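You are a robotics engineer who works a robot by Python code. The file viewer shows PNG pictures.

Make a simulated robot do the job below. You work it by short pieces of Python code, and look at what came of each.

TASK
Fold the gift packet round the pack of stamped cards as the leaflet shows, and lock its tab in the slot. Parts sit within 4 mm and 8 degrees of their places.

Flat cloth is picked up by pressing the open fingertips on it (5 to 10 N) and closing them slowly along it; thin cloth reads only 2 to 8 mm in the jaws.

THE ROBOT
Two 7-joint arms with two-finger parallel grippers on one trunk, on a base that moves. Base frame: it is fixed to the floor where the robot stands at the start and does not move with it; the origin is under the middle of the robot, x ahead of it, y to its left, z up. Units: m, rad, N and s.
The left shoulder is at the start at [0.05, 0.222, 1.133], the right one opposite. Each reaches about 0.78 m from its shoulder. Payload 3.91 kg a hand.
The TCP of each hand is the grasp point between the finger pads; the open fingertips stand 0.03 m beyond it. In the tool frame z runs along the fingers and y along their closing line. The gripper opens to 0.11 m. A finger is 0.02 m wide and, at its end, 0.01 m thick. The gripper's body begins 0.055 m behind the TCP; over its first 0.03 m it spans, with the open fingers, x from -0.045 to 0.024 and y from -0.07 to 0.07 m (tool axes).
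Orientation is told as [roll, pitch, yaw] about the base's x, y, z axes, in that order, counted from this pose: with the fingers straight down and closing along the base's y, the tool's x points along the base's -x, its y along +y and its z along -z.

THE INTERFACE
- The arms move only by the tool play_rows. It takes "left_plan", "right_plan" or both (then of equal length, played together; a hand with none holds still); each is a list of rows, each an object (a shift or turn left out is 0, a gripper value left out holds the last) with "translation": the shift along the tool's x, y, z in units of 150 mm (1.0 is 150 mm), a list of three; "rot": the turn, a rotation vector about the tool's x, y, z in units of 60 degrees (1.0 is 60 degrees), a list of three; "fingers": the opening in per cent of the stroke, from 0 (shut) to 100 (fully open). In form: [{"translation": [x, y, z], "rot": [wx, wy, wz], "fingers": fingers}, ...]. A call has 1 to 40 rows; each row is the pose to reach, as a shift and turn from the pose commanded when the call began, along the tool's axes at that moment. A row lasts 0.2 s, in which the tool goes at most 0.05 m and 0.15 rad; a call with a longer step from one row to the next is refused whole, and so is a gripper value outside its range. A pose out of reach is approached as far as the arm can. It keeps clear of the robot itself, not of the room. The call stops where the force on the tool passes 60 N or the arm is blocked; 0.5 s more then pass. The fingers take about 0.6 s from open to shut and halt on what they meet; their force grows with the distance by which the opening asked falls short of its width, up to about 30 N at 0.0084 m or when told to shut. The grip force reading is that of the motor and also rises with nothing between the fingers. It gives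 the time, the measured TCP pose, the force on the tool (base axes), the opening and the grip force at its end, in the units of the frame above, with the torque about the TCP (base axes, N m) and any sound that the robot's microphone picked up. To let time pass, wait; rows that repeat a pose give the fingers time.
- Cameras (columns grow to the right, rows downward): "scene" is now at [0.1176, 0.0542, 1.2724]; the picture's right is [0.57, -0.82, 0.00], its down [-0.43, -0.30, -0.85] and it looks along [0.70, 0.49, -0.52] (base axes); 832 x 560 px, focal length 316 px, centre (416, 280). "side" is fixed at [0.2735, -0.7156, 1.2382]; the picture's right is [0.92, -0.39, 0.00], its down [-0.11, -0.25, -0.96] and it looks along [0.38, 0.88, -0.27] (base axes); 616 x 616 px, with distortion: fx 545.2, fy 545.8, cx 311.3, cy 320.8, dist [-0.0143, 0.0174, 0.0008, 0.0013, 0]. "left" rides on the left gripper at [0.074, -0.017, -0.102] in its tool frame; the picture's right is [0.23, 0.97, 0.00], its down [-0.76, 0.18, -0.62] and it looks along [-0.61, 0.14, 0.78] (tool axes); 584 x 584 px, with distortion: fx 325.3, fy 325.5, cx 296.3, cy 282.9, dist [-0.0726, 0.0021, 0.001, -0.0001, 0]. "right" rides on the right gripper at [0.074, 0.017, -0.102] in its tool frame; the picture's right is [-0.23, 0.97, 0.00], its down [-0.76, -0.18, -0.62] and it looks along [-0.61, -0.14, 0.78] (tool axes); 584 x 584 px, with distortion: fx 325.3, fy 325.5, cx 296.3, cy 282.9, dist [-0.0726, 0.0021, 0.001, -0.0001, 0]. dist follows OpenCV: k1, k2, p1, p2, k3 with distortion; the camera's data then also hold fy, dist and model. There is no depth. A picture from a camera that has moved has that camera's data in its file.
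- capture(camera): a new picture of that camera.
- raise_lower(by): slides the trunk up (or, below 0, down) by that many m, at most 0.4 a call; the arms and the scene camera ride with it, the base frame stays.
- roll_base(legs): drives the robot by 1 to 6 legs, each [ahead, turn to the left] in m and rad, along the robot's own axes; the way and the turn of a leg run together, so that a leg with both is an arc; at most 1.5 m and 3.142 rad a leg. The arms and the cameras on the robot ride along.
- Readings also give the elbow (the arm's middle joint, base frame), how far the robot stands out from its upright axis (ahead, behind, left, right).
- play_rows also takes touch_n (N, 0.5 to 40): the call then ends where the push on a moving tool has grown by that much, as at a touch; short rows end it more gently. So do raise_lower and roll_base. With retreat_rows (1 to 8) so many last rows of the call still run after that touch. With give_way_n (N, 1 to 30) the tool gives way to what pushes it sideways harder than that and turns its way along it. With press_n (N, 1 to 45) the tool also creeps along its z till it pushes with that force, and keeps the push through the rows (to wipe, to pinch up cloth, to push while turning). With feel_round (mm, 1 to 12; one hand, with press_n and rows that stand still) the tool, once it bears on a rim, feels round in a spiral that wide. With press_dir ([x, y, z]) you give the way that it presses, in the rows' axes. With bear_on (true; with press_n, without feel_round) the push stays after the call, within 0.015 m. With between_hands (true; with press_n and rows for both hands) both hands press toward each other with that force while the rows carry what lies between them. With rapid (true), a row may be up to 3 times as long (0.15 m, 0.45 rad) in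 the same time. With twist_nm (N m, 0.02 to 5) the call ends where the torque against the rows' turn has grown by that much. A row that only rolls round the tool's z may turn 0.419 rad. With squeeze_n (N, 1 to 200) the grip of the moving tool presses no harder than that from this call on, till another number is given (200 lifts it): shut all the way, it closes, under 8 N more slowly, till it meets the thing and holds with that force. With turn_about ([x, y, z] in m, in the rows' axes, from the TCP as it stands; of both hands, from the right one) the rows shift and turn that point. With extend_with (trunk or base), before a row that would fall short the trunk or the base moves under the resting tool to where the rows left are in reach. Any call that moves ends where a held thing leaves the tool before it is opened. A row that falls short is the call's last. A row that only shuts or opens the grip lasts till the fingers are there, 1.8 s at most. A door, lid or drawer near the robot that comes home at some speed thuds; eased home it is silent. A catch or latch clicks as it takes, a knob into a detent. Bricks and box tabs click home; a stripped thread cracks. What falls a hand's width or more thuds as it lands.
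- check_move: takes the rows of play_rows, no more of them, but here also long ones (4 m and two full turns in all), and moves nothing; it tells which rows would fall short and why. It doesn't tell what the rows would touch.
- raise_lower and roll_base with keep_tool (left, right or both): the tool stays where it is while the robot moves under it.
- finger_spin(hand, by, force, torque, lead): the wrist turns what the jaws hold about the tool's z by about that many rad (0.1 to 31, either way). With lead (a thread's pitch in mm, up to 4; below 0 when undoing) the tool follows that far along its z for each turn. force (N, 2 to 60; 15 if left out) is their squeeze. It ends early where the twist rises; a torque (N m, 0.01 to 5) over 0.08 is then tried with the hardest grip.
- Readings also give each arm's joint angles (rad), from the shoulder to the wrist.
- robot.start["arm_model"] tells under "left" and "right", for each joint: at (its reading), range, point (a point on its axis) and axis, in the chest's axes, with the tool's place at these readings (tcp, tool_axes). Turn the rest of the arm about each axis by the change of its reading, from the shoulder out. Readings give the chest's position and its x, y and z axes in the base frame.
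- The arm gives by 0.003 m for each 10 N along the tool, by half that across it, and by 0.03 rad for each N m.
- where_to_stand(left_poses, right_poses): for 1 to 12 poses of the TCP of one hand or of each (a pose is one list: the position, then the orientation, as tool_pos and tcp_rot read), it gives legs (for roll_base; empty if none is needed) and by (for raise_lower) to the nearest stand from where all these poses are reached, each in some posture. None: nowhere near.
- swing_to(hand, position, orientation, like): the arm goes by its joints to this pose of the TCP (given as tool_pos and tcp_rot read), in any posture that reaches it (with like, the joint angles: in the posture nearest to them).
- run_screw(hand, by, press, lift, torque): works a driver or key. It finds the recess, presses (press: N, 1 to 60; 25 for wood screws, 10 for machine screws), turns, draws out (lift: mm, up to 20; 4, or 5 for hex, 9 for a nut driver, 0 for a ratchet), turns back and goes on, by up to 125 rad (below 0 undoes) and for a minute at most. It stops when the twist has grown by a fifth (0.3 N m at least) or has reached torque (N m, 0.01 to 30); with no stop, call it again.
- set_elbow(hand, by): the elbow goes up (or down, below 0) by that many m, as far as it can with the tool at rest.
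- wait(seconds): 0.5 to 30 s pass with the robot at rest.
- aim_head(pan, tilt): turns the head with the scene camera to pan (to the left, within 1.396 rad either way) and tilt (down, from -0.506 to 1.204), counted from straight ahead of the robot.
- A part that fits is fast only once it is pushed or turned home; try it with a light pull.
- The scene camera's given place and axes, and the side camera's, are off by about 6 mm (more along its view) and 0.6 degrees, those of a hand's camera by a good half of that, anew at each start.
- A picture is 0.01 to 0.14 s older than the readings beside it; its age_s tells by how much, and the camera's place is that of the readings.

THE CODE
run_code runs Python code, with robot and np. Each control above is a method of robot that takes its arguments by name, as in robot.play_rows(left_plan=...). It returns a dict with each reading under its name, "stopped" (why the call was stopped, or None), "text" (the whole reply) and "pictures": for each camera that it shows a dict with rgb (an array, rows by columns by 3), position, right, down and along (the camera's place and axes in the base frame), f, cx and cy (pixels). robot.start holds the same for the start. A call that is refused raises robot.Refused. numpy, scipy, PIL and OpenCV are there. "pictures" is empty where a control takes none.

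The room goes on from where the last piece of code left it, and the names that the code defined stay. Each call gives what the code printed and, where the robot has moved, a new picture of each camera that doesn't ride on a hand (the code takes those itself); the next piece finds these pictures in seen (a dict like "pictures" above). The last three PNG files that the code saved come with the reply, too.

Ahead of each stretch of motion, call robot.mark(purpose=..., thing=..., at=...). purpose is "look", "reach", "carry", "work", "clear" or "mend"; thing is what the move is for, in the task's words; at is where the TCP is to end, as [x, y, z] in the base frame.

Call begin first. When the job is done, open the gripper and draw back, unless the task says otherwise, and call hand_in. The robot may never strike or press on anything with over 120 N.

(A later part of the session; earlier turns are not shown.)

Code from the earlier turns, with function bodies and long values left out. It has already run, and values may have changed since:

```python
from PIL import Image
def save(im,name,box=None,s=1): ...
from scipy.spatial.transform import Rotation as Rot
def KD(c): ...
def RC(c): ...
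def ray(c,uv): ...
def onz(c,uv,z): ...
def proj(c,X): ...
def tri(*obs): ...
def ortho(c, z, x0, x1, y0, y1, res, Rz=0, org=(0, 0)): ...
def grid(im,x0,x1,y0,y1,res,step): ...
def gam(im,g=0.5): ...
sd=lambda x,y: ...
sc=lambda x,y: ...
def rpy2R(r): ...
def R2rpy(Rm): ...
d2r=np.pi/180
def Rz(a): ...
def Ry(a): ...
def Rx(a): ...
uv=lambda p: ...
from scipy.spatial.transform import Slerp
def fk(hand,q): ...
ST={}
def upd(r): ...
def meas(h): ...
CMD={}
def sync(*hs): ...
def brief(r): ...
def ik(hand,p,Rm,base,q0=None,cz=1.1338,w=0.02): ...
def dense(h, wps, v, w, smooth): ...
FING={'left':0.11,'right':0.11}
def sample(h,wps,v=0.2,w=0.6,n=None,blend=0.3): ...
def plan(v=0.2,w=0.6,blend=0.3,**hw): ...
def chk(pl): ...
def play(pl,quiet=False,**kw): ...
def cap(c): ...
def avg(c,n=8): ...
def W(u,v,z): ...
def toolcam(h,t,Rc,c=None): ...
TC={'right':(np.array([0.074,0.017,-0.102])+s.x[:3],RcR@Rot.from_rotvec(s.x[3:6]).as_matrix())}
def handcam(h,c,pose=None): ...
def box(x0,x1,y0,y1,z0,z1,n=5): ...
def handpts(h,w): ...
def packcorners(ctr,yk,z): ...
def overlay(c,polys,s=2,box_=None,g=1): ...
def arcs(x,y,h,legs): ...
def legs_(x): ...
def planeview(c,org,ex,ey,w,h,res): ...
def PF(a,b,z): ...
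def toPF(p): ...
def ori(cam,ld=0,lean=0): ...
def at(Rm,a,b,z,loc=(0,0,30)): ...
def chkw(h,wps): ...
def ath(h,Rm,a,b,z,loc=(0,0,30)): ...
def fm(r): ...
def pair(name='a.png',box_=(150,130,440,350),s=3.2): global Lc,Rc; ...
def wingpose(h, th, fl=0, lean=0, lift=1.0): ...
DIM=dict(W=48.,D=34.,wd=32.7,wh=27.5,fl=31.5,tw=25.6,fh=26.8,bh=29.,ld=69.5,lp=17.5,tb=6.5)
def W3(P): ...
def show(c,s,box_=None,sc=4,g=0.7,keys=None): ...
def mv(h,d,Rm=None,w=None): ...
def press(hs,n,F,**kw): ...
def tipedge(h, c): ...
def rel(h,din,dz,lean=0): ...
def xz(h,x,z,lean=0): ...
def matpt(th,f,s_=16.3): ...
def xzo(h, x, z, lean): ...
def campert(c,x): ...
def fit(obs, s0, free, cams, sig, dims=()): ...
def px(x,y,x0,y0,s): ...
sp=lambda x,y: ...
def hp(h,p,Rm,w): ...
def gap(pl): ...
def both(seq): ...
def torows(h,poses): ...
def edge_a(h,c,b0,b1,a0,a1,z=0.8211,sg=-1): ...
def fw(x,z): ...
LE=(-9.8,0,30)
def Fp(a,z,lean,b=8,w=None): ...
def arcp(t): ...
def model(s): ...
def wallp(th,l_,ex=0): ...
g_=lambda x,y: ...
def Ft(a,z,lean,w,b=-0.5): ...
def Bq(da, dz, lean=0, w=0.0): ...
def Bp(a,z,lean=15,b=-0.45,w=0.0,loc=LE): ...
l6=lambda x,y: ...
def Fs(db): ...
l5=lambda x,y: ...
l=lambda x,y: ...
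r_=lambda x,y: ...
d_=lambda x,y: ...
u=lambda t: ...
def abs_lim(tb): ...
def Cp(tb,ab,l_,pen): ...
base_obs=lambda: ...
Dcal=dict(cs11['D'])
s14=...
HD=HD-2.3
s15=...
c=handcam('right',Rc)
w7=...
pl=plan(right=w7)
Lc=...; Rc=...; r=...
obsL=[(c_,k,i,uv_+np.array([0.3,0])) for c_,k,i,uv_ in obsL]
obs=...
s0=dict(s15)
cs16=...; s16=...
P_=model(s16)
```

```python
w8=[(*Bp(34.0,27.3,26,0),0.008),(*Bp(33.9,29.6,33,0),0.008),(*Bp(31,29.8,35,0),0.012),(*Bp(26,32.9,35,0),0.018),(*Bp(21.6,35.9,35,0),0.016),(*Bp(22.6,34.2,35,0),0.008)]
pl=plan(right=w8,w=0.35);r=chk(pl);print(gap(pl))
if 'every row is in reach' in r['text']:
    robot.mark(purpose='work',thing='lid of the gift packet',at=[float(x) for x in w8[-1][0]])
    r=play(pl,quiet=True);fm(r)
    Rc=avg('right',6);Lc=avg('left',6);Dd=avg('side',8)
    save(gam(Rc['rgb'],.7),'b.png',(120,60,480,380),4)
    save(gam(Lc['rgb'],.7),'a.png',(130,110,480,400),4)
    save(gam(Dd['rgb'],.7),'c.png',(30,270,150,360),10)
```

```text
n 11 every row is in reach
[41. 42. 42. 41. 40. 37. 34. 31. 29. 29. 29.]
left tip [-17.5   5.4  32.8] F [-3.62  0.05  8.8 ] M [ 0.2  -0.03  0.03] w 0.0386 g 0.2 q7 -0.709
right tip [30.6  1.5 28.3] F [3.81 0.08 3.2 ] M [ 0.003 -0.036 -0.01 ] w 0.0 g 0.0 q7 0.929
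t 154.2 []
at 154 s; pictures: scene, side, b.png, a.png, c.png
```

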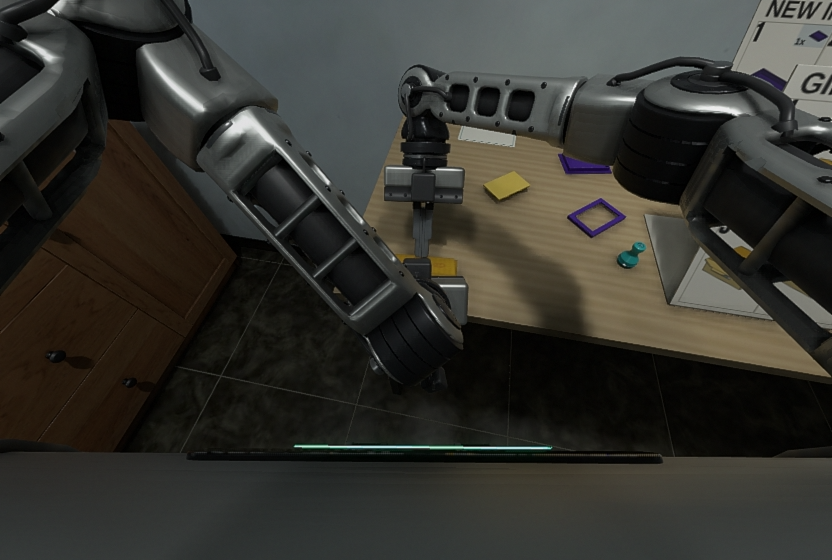

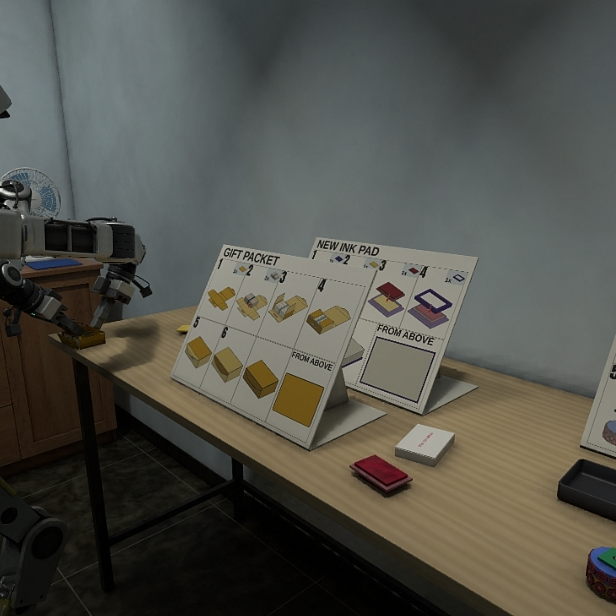

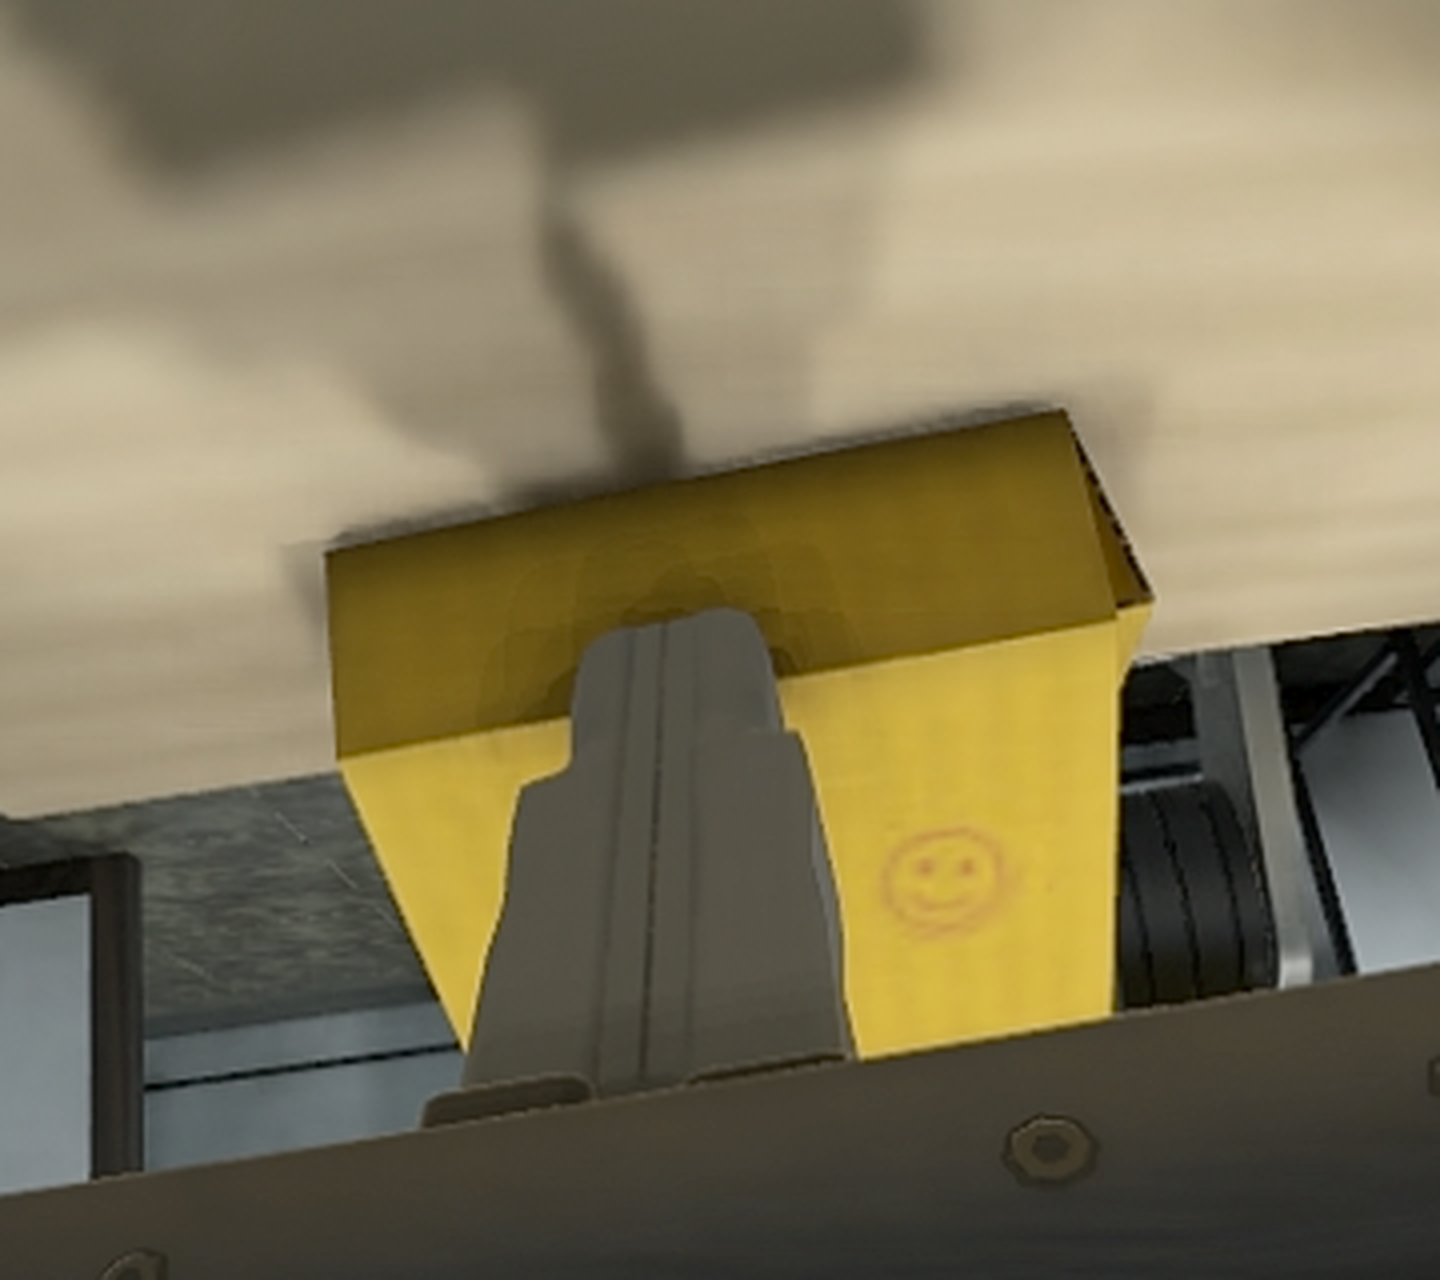

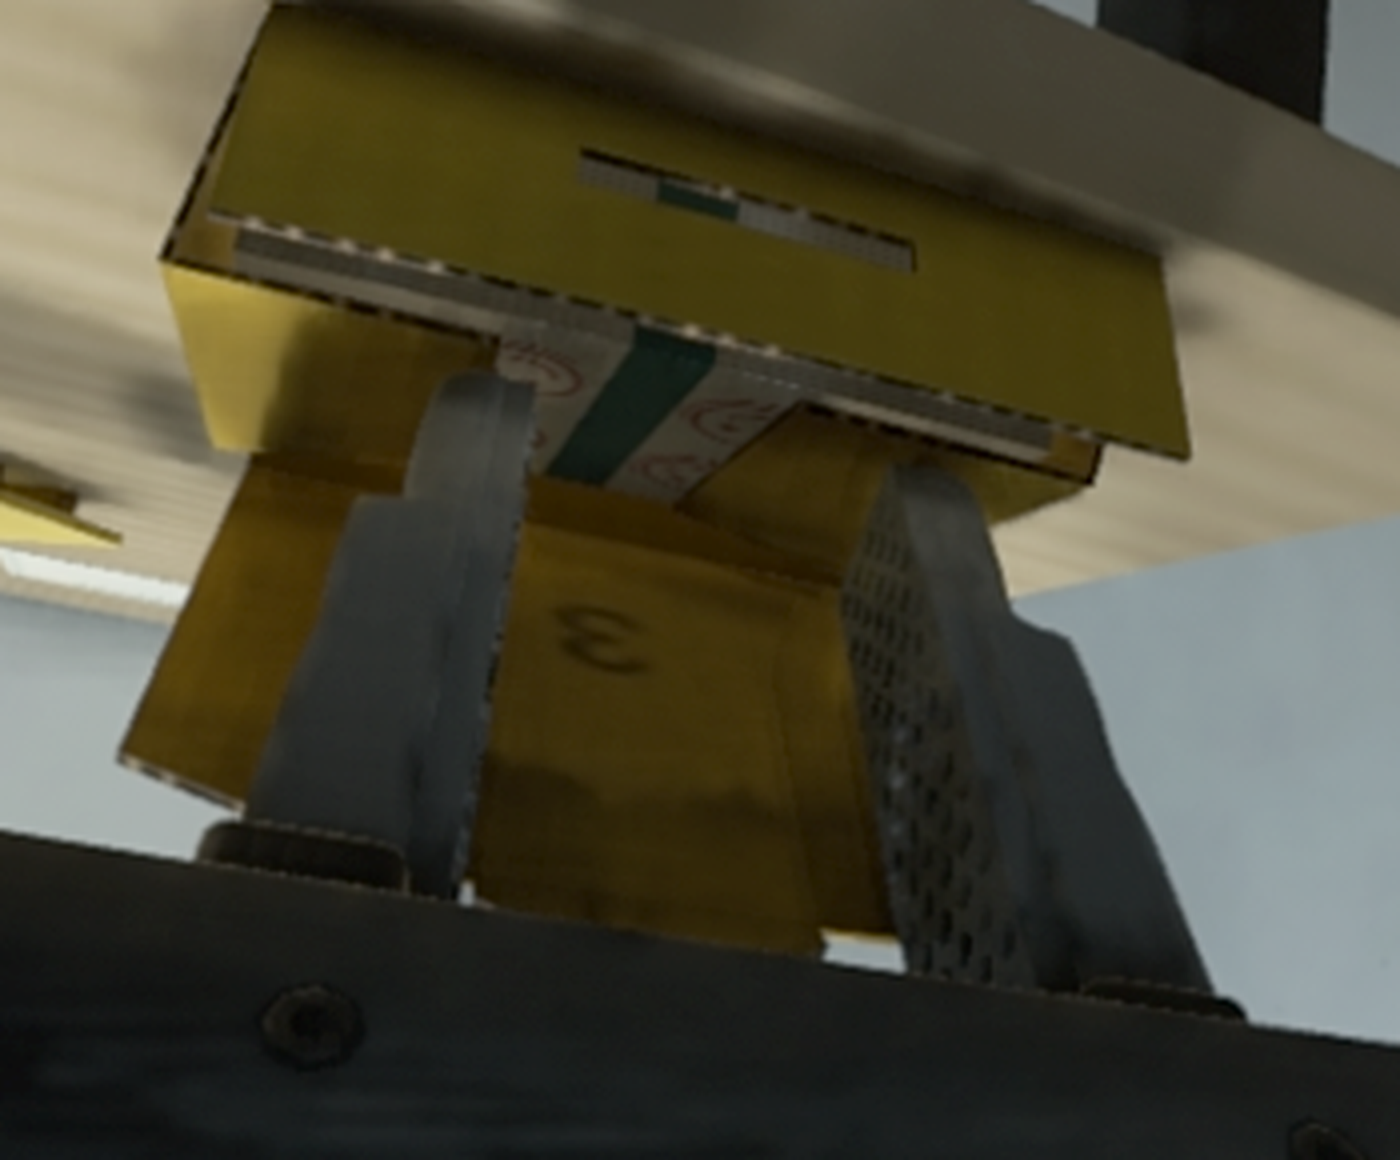

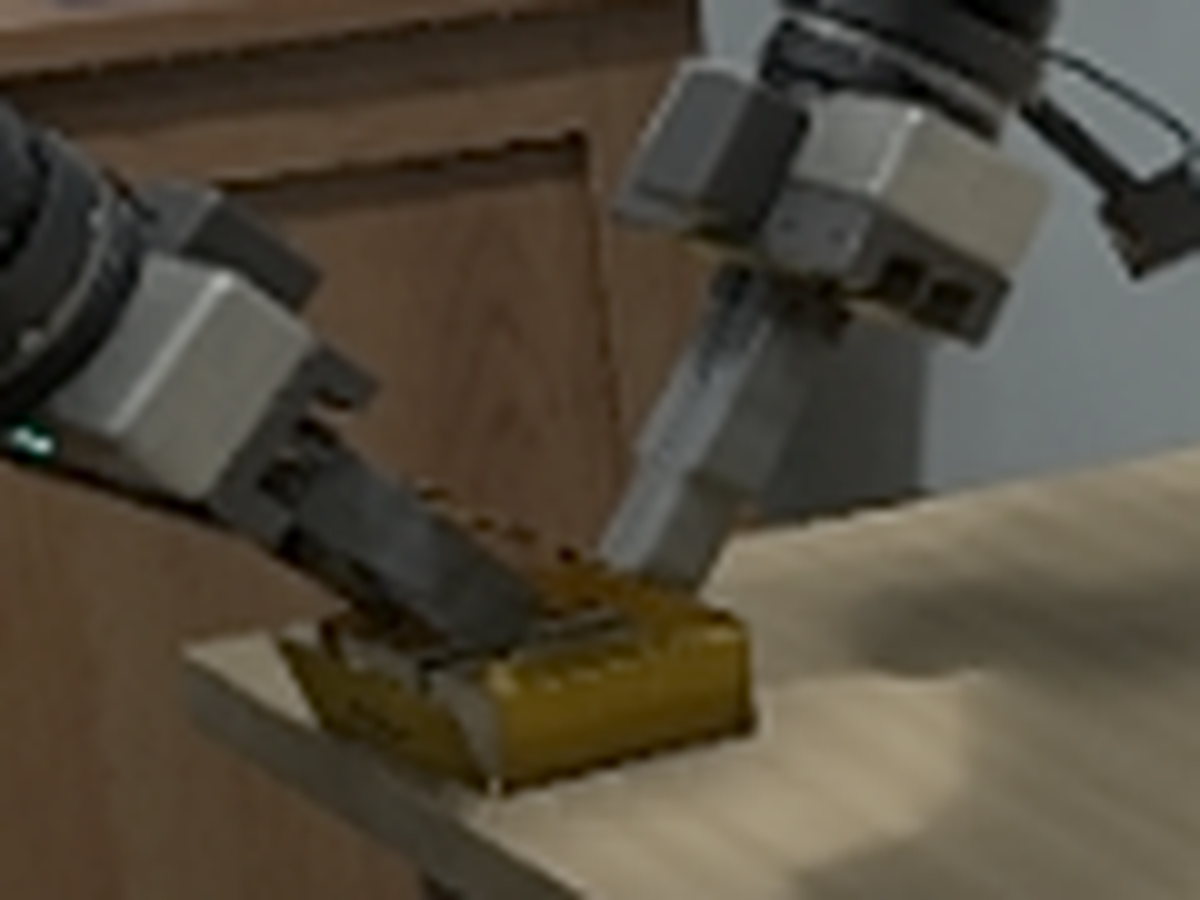

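```python
r_=lambda x,y:px(x,y,120,60,4)
obs=[('L','front',0,l(274,5)),('L','front',1,l(207,210)),('L','front',2,l(1190,461)),('L','front',3,l(1162,255)),('L','wR',1,l(162,258)),('L','wL',1,l(1093,484)),('L','fR',1,l(503,342)),('L','fL',1,l(803,404)),('L','fL',2,l(675,508)),('L','wR',2,l(215,447)),
('L','pack',0,l(235,255)),('L','pack',3,l(1050,450)),('L','slot',0,l(582,149)),('L','slot',3,l(913,241)),('L','lip',1,l(118,757)),
('R','back',0,r_(1064,408)),('R','back',3,r_(326,552)),('R','lid',0,r_(1116,616)),('R','lid',3,r_(338,760)),('R','wR',2,r_(1153,602)),('D','wR',0,d_(497,794)),('D','front',2,d_(276,640)),('D','wR',3,d_(757,728))]
s17,cs17=fit(obs,s16,['wL','wR','fL','fR','front','back','lid','a','b','rot','pa','pb'],dict(L=handcam('left',Lc),R=handcam('right',Rc),D=Dcal),dict(L=(2,10),R=(2.5,10),D=(.3,.3)))
P_=model(s17);print({k:P_[k][[0,1,2,3]].round(1).tolist() for k in('base','lid')})
def camhand(cs):
    for h,k in(('left','L'),('right','R')):
        if k not in cs: continue
        Rk=np.array([cs[k]['right'],cs[k]['down'],cs[k]['along']]).T@TC[h][1];pk_=cs[k]['position']-Rk@TC[h][0]
        print(h,'cmd',toPF(CMD[h][0]+CMD[h][1]@np.array(LE)/1000).round(1),'meas',toPF(meas(h)[0]+meas(h)[1]@np.array(LE)/1000).round(1),'cam',toPF(pk_+Rk@np.array(LE)/1000).round(1))
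camhand(cs17)
```

```text
{'wL': np.float64(100.2), 'wR': np.float64(79.5), 'fL': np.float64(86.1), 'fR': np.float64(104.6), 'front': np.float64(72.6), 'a': np.float64(-3.3), 'b': np.float64(-1.4), 'rot': np.float64(-3.4), 'pa': np.float64(1.8), 'pb': np.float64(-3.2), 'prot': np.float64(0.2), 'pz': np.float64(22.4), 'back': np.float64(92.5), 'lid': np.float64(53.0), 'lip': np.float64(2.6), 'tab': np.float64(5.9)} {} rms px 0.57 {'L': array([-0.7, -1.6,  0.2, 14.4, 11.2,  3.4]), 'R': array([ 3. ,  1. ,  1.8, -3.1,  5.1, -4.7]), 'D': array([-0. ,  0. ,  0.1,  0.1,  0. ,  0. ])}
{'base': [[-39.8, -46.6, 0.6], [27.5, -50.7, 0.6], [33.2, 43.8, 0.6], [-34.1, 47.8, 0.6]], 'lid': [[26.2, -51.3, 29.3], [-30.4, -47.9, 68.2], [-24.6, 47.9, 68.2], [32.0, 44.5, 29.3]]}
left cmd [-6.7  4.  39.5] meas [-10.6   5.6  39.7] cam [-8.3  4.  39.7]
right cmd [22.6  0.  34.2] meas [22.6  1.5 34. ] cam [25.4  0.1 36.8]
at 154 s; pictures: none, as the robot has not moved
```

```python
RB0=CMD['right'][1];HDold=HD;cB=CMD['right'][0]+RB0[:,2]*.03
O=PF(-3.3,-1.4,0);HD=HD-3.4
def Bc(da,dz,lean):
    Rm=Rz(HDold-HD)@ori(0,0,lean);return (cB+Rz(HD)@np.array([da,0,dz])/1000-Rm[:,2]*.03,Rm,0.0)
print(toPF(cB),toPF(CMD['left'][0]+CMD['left'][1]@np.array(LE)/1000))
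RF0=CMD['left'][1];eF=toPF(CMD['left'][0]+RF0@np.array(LE)/1000)
def Fl(a,b,z,f,lean=45,w=None):
    Rm=Slerp([0,1],Rot.from_matrix([RF0,ori(180,180,lean)]))(f).as_matrix();return (at(Rm,a,b,z,LE),Rm,w or FING['left'])
Lr=[Fl(eF[0]-.6,eF[1],eF[2]+1,0),Fl(eF[0]-2.5,eF[1],eF[2]+4,0),Fl(eF[0]-6,eF[1],eF[2]+7.5,0),Fl(-17,eF[1],48.5,.1),Fl(-27,eF[1]-1,48.5,.25),Fl(-38,eF[1]-2,48,.4),Fl(-49,2,46.5,.6,w=.033),Fl(-59,1,45,.8,w=.026),Fl(-67,.3,44.5,.93,w=.019),Fl(-71,0,44.5,1,w=.014),Fl(-72,0,44.5,1,w=.014)]
Br=[Bc(.6,-.7,35),Bc(.9,-1.1,35),Bc(.9,-1.2,34),Bc(.9,-1.3,31),Bc(.9,-1.4,27),Bc(.9,-1.6,22),Bc(.9,-1.8,16.5),Bc(.9,-2,11),Bc(.9,-2.1,5.5),Bc(.9,-2.2,1),Bc(.9,-2.2,-1)]
pl={'left':Lr,'right':Br};r=chk(pl);print(gap(pl))
if 'every row is in reach' in r['text']:
    robot.mark(purpose='work',thing='lid of the gift packet',at=[float(x) for x in Br[-1][0]])
    r=play(pl,quiet=True);fm(r)
    Rc=avg('right',6);Lc=avg('left',8);Dd=avg('side',8)
    save(gam(Rc['rgb'],.7),'b.png',(120,60,480,380),4)
    save(gam(Lc['rgb'],.7),'a.png',(130,90,480,380),4)
    save(gam(Dd['rgb'],.7),'c.png',(20,270,140,360),10)
```

```text
[33.7849  3.4097 28.579 ] [-3.7541  5.153  39.4554]
n 11 every row is in reach
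[31. 34. 38. 45. 55. 66. 76. 85. 92. 91. 89.]
left tip [-79.8   1.6  34.4] F [-0.17 -0.36 -0.5 ] M [0.031 0.019 0.02 ] w 0.0146 g 0.0 q7 -0.59
right tip [33.5  5.3 30. ] F [ 0.18  0.14 11.5 ] M [0.004 0.031 0.01 ] w 0.0 g 0.1 q7 1.464
t 156.8 []
at 157 s; pictures: scene, side, b.png, a.png, c.png
```

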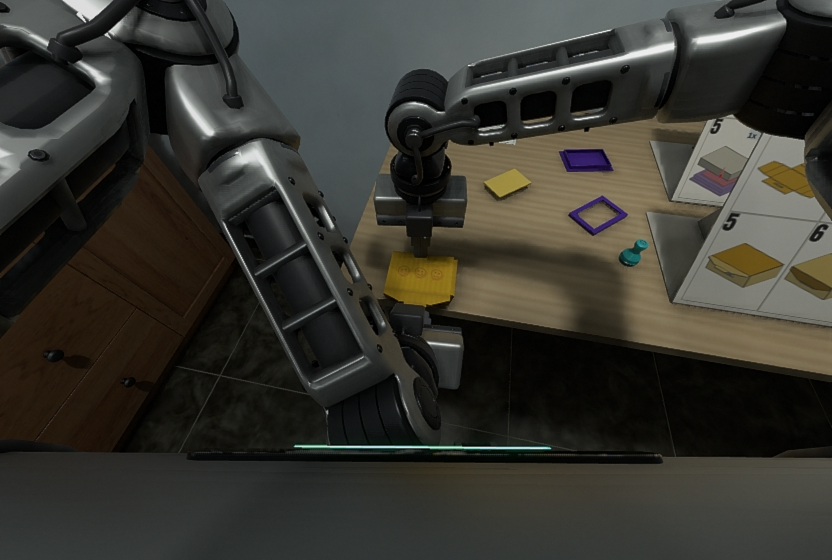

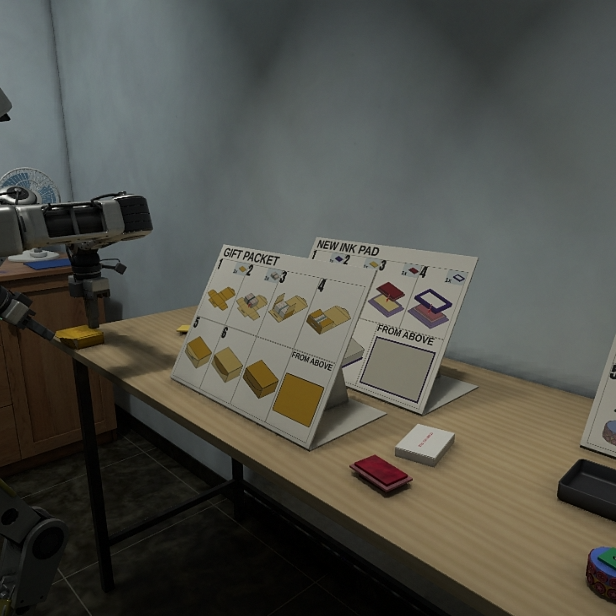

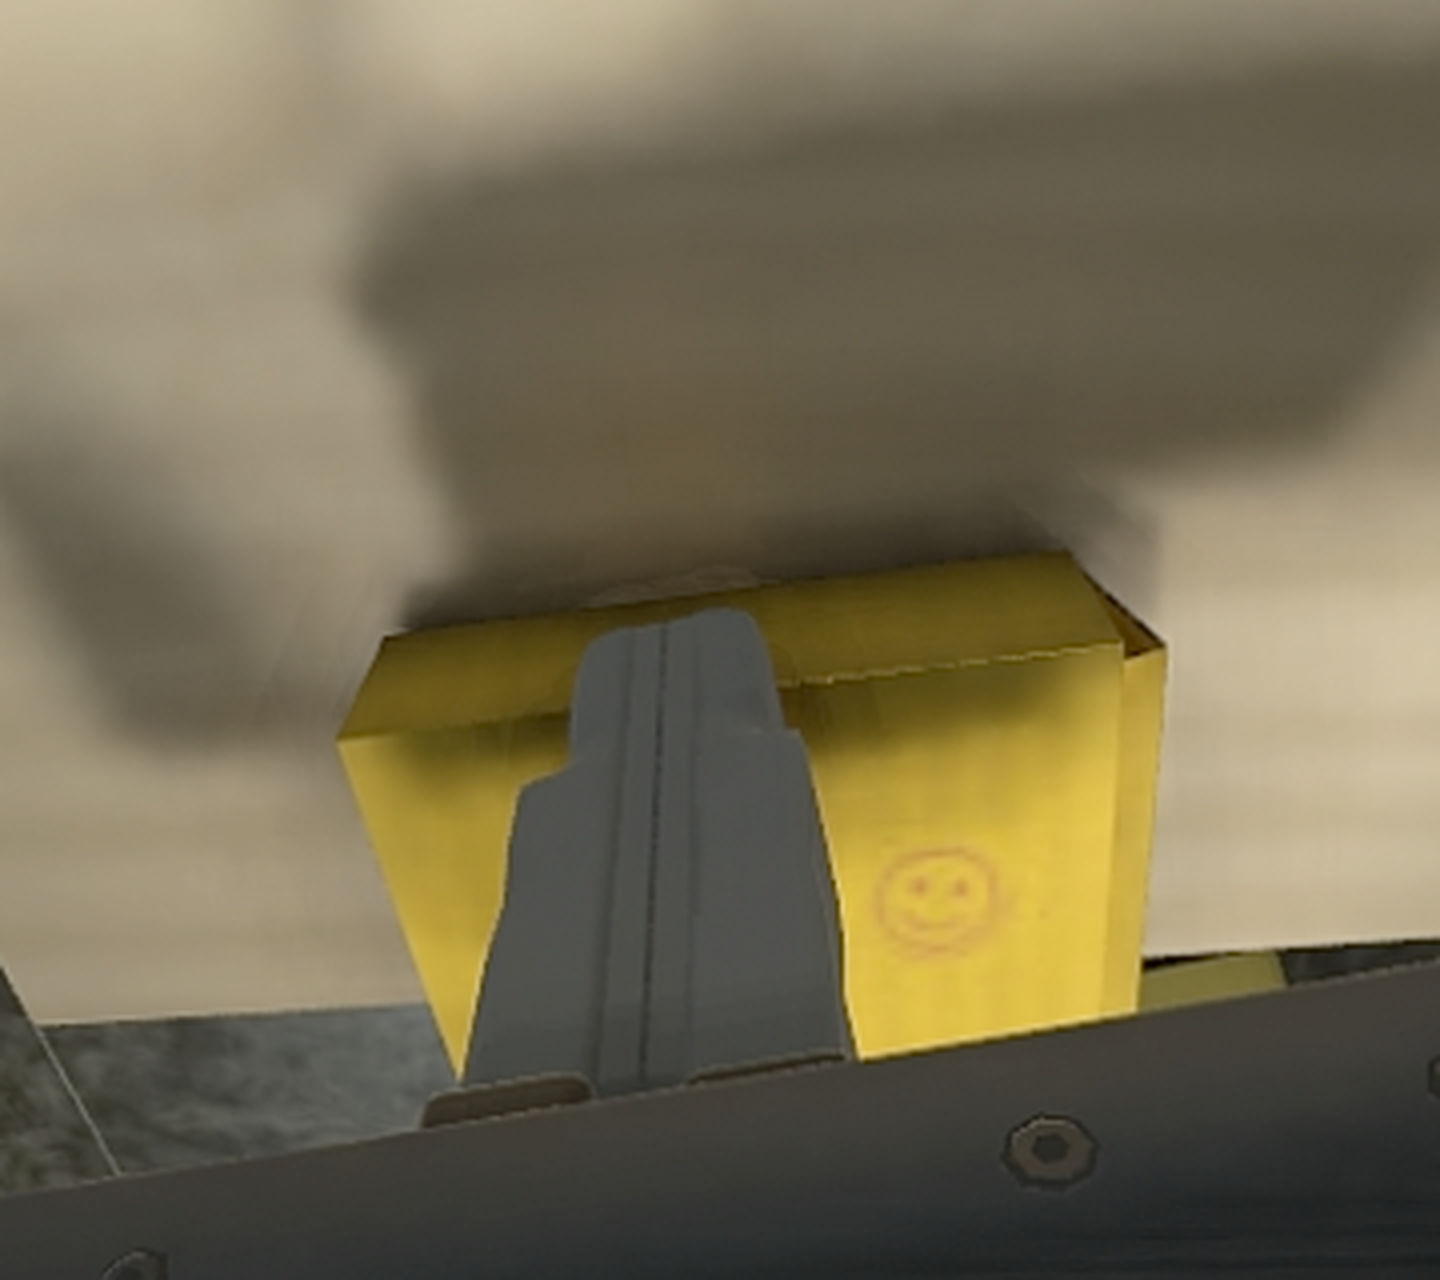

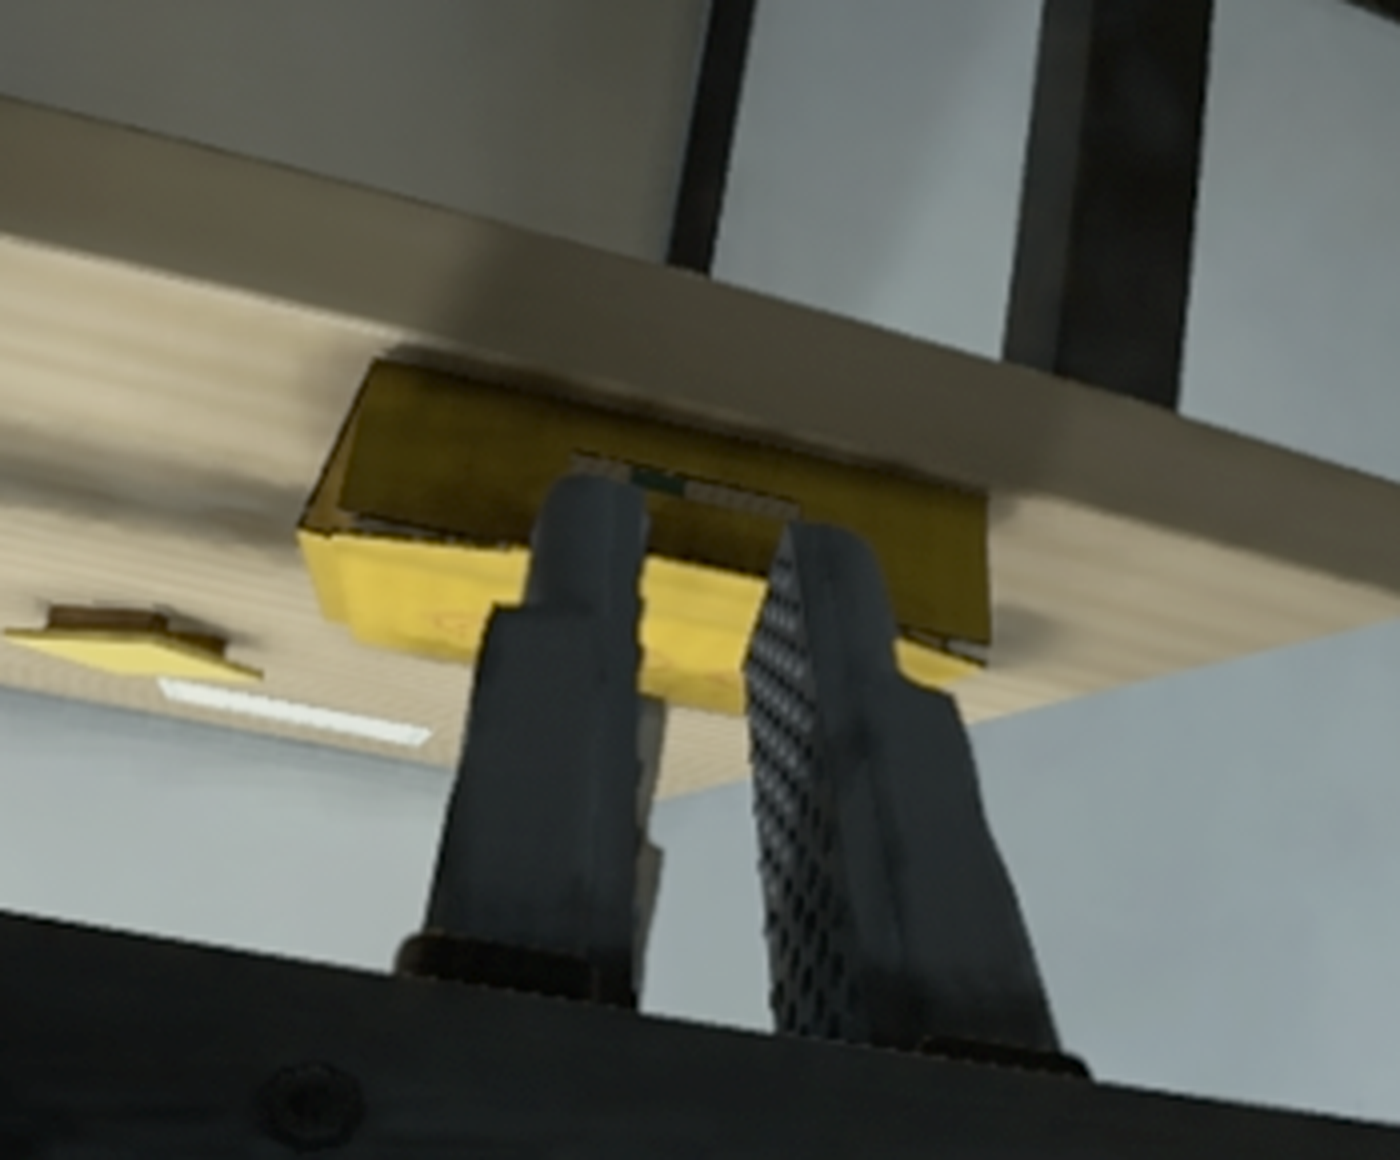

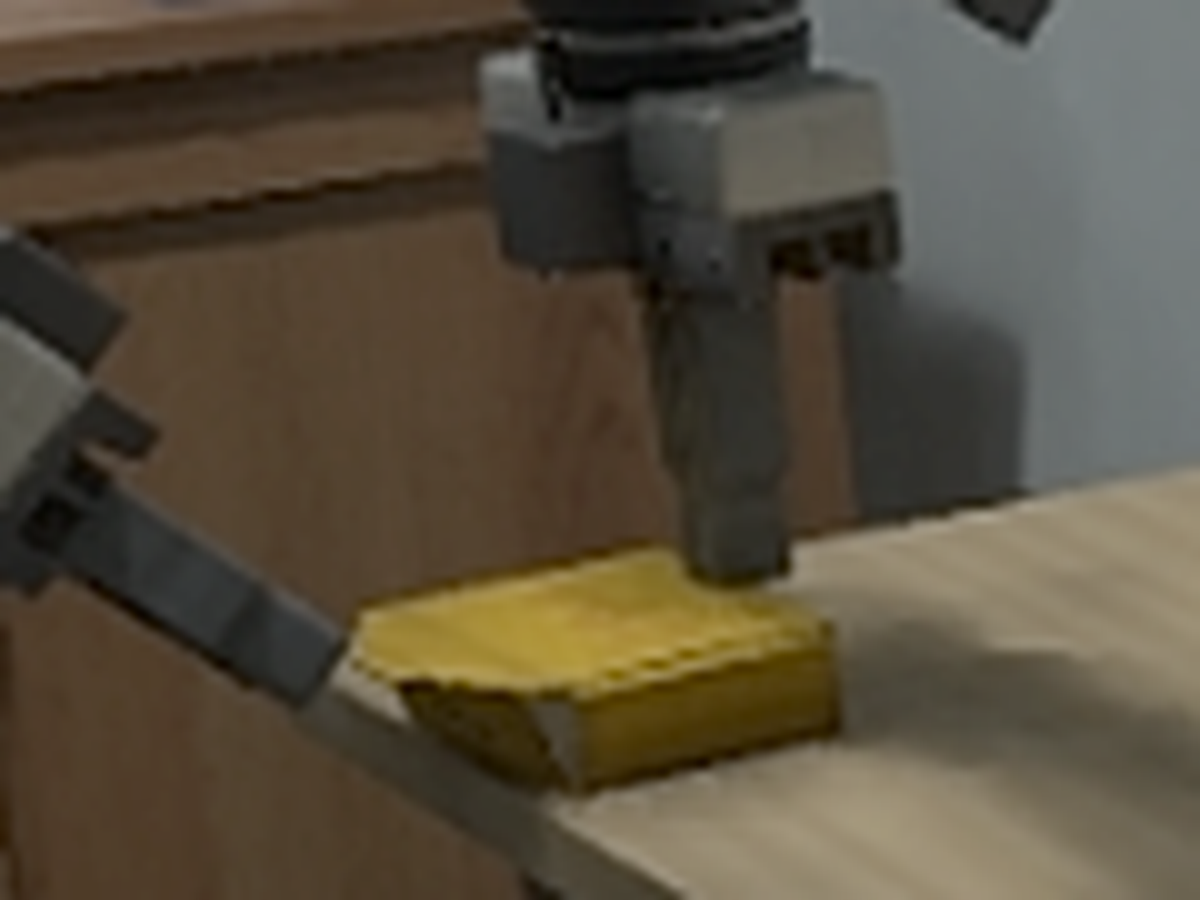

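```python
Lc=avg('left',14);Sc=avg('scene',12)
save(gam(Lc['rgb'],.6),'a.png',(195,165,395,280),8)
save(gam(Sc['rgb'],.7),'b.png',(375,235,470,330),12)
print(ST['chest position'])
```

```text
[-0.064, 0.5237, 1.138]
at 157 s; pictures: a.png, b.png
```

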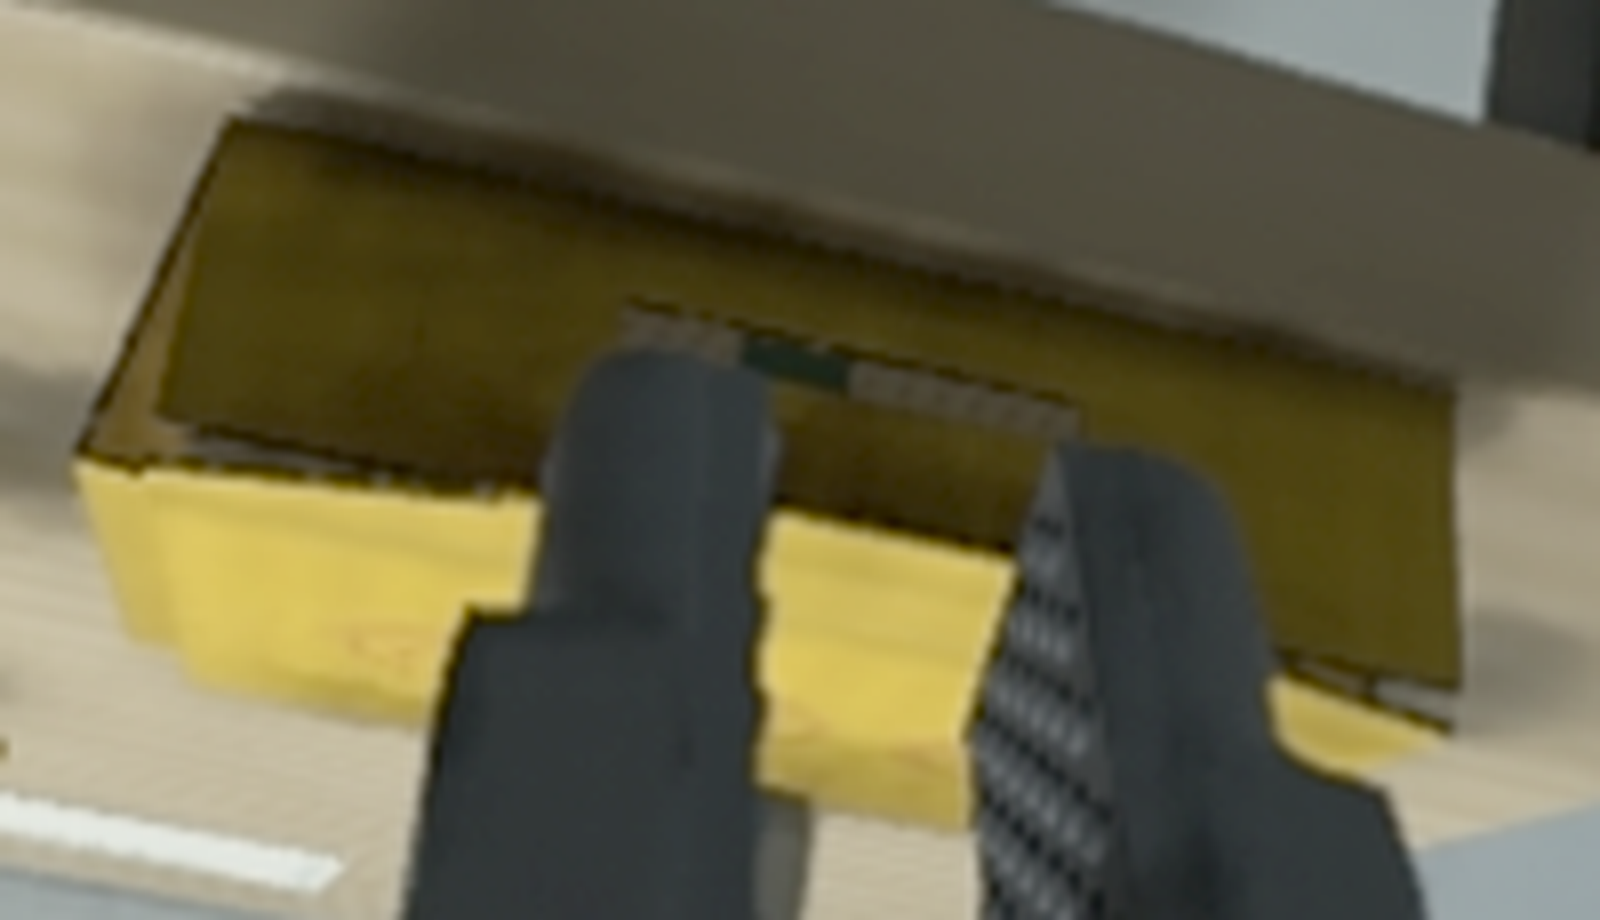

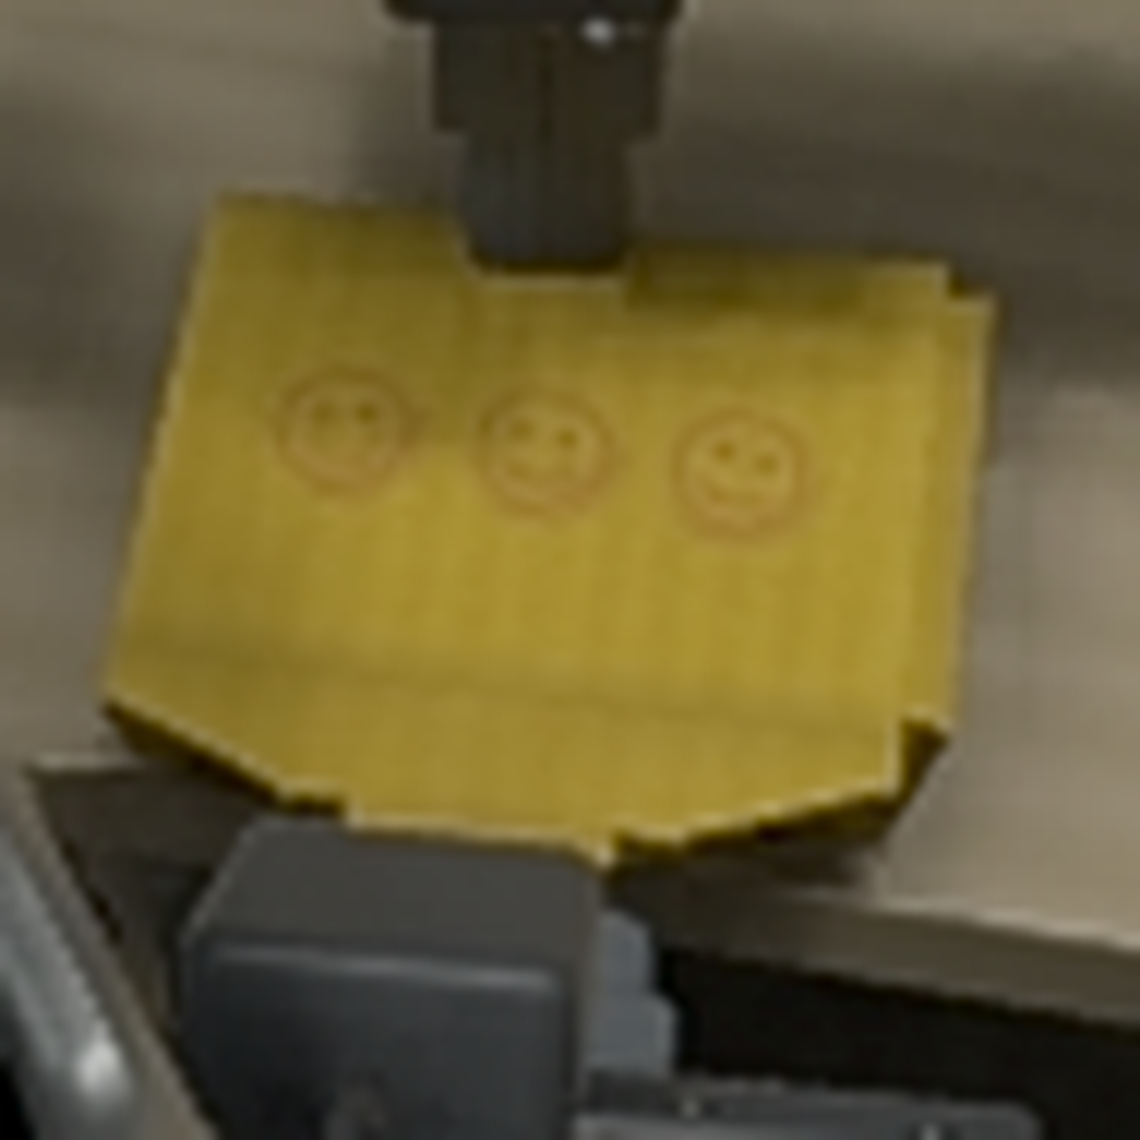

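```python
l8=lambda x,y:px(x,y,195,165,8);g_=lambda x,y:px(x,y,375,235,12);d_=lambda x,y:px(x,y,20,270,10)
DIM['hw']=48.;DIM['le']=23.5
def model(s):
    g=lambda k:s.get(k,0.)*d2r;d=DIM;P={};z0=0.6;hw=d['hw']
    P['base']=[(-d['D'],-d['W'],z0),(d['D'],-d['W'],z0),(d['D'],d['W'],z0),(-d['D'],d['W'],z0)]
    for n,sg in(('L',1),('R',-1)):
        t1=g('w'+n);t2=t1+g('f'+n)
        b0,b1,z1=d['W'],d['W']+d['wh']*np.cos(t1),z0+d['wh']*np.sin(t1);b2,z2=b1+d['fl']*np.cos(t2),z1+d['fl']*np.sin(t2)
        P['w'+n]=[(-d['wd'],sg*b0,z0),(-d['wd'],sg*b1,z1),(d['wd'],sg*b1,z1),(d['wd'],sg*b0,z0)]
        P['f'+n]=[(-d['wd'],sg*b1,z1),(-d['tw'],sg*b2,z2),(d['tw'],sg*b2,z2),(d['wd'],sg*b1,z1)]
    t=g('front');fp=lambda l,b:(-d['D']-l*np.cos(t),b,z0+l*np.sin(t))
    P['front']=[fp(0,-hw),fp(d['fh'],-hw),fp(d['fh'],hw),fp(0,hw)]
    P['slot']=[fp(8.3,-17.5),fp(13.3,-17.5),fp(13.3,17.5),fp(8.3,17.5)]
    a,z,t=d['D'],z0,0
    for n,L_,sh in(('back',d['bh'],[(0,hw),(d['bh'],hw)]),('lid',d['ld'],[(0,hw),(d['ld'],hw)]),('lip',d['lp'],[(0,hw),(6.5,hw),(d['lp'],d['le'])]),('tab',d['tb'],[(0,15.7),(3.5,15.7),(d['tb'],12)])):
        t+=g(n);P[n]=[(a+l*np.cos(t),-w,z+l*np.sin(t)) for l,w in sh]+[(a+l*np.cos(t),w,z+l*np.sin(t)) for l,w in sh[::-1]]
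        a+=L_*np.cos(t);z+=L_*np.sin(t)
    P['tabm']=[np.mean([P['tab'][0],P['tab'][5]],0),np.mean([P['tab'][2],P['tab'][3]],0)]
    P['pack']=np.array([(-27.5,-44,22.4),(27.5,-44,22.4),(27.5,44,22.4),(-27.5,44,22.4)])+[s.get('pa',0),s.get('pb',0),0]
    Rm=Rz(s.get('rot',0));T=np.array([s.get('a',0),s.get('b',0),0])
    return {k:np.array(v)@Rm.T+T for k,v in P.items()}
obs=[('L','front',0,l8(232,121)),('L','front',1,l8(159,413)),('L','front',2,l8(1461,688)),('L','front',3,l8(1453,398)),('L','wR',1,l8(78,456)),('L','slot',0,l8(630,301)),('L','slot',3,l8(1079,404)),('L','lip',1,l8(141,462)),('L','lip',4,l8(1452,730)),('L','lip',2,l8(488,490)),('L','wR',2,l8(130,637)),('L','lid',0,l8(188,686)),
('R','back',0,r_(1069,550)),('R','back',3,r_(385,637)),('R','lid',0,r_(1123,644)),('R','lid',3,r_(337,742)),('R','wR',2,r_(1166,648)),
('S','lid',0,g_(948,265)),('S','lid',3,g_(216,198)),('S','wR',2,g_(995,300)),('S','wR',1,g_(948,730)),('S','lip',1,g_(893,790)),('S','lip',4,g_(103,697)),('S','lip',2,g_(672,842)),('S','lip',3,g_(283,797)),('S','tab',0,g_(612,838)),('S','tab',5,g_(348,803)),
('D','wR',0,d_(582,795)),('D','wR',3,d_(842,729))]
s0=dict(s17);s0.update(a=0,b=0,rot=0,back=91,lid=89,lip=2,tab=6,wL=95,fL=85,fR=98)
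s18,cs18=fit(obs,s0,['wR','front','back','lid','lip','a','b','rot'],dict(L=handcam('left',Lc,meas('left')),R=handcam('right',Rc,meas('right')),S=Sc,D=Dcal),dict(L=(2,10),R=(2,10),S=(6,10),D=(.3,.3)),dims=('hw','ld','lp','bh'))
P_=model(s18);print({k:P_[k][[0,1,2]].round(1).tolist() for k in('lid','lip','tab')});camhand(cs18)
Image.fromarray(show(cs18['L'],s18,(195,165,395,280),8,keys=['lid','lip','tab','front','slot','wR'])).save('a.png')
Image.fromarray(show(cs18['S'],s18,(375,235,470,330),12,keys=['lid','lip','tab','front','wR'])).save('b.png')
```

```text
{'wL': 95, 'wR': np.float64(77.2), 'fL': 85, 'fR': 98, 'front': np.float64(70.7), 'a': np.float64(-1.6), 'b': np.float64(2.1), 'rot': np.float64(-1.9), 'pa': np.float64(1.8), 'pb': np.float64(-3.2), 'prot': np.float64(0.2), 'pz': np.float64(22.4), 'back': np.float64(88.5), 'lid': np.float64(92.3), 'lip': np.float64(-1.5), 'tab': 6} {'hw': np.float64(47.43), 'ld': np.float64(69.7), 'lp': np.float64(17.17), 'bh': np.float64(29.08)} rms px 0.45 {'L': array([ 1.5,  0.5, -0. ,  1.2, -1.8, -0.5]), 'R': array([ 1.5, -0. ,  1.5, -0.4,  2.6, -1.6]), 'S': array([-3. , -1.7,  0.5,  9.3,  6.3,  3.6]), 'D': array([-0.1, -0. , -0. , -0. ,  0. ,  0.1])}
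{'lid': [[31.2, -46.5, 29.7], [-38.4, -44.1, 28.7], [-35.2, 50.7, 28.7]], 'lip': [[-38.4, -44.1, 28.7], [-44.9, -43.9, 28.7], [-54.8, -19.6, 28.9]], 'tab': [[-54.5, -11.8, 28.9], [-58.0, -11.7, 28.6], [-61.1, -7.9, 28.3]]}
left cmd [-72.    0.   44.5] meas [-72.9   1.6  41.4] cam [-71.3   1.3  41.7]
right cmd [24.9  2.8 26.2] meas [23.7  4.7 29.9] cam [24.8  4.2 31.6]
at 157 s; pictures: a.png, b.png
```

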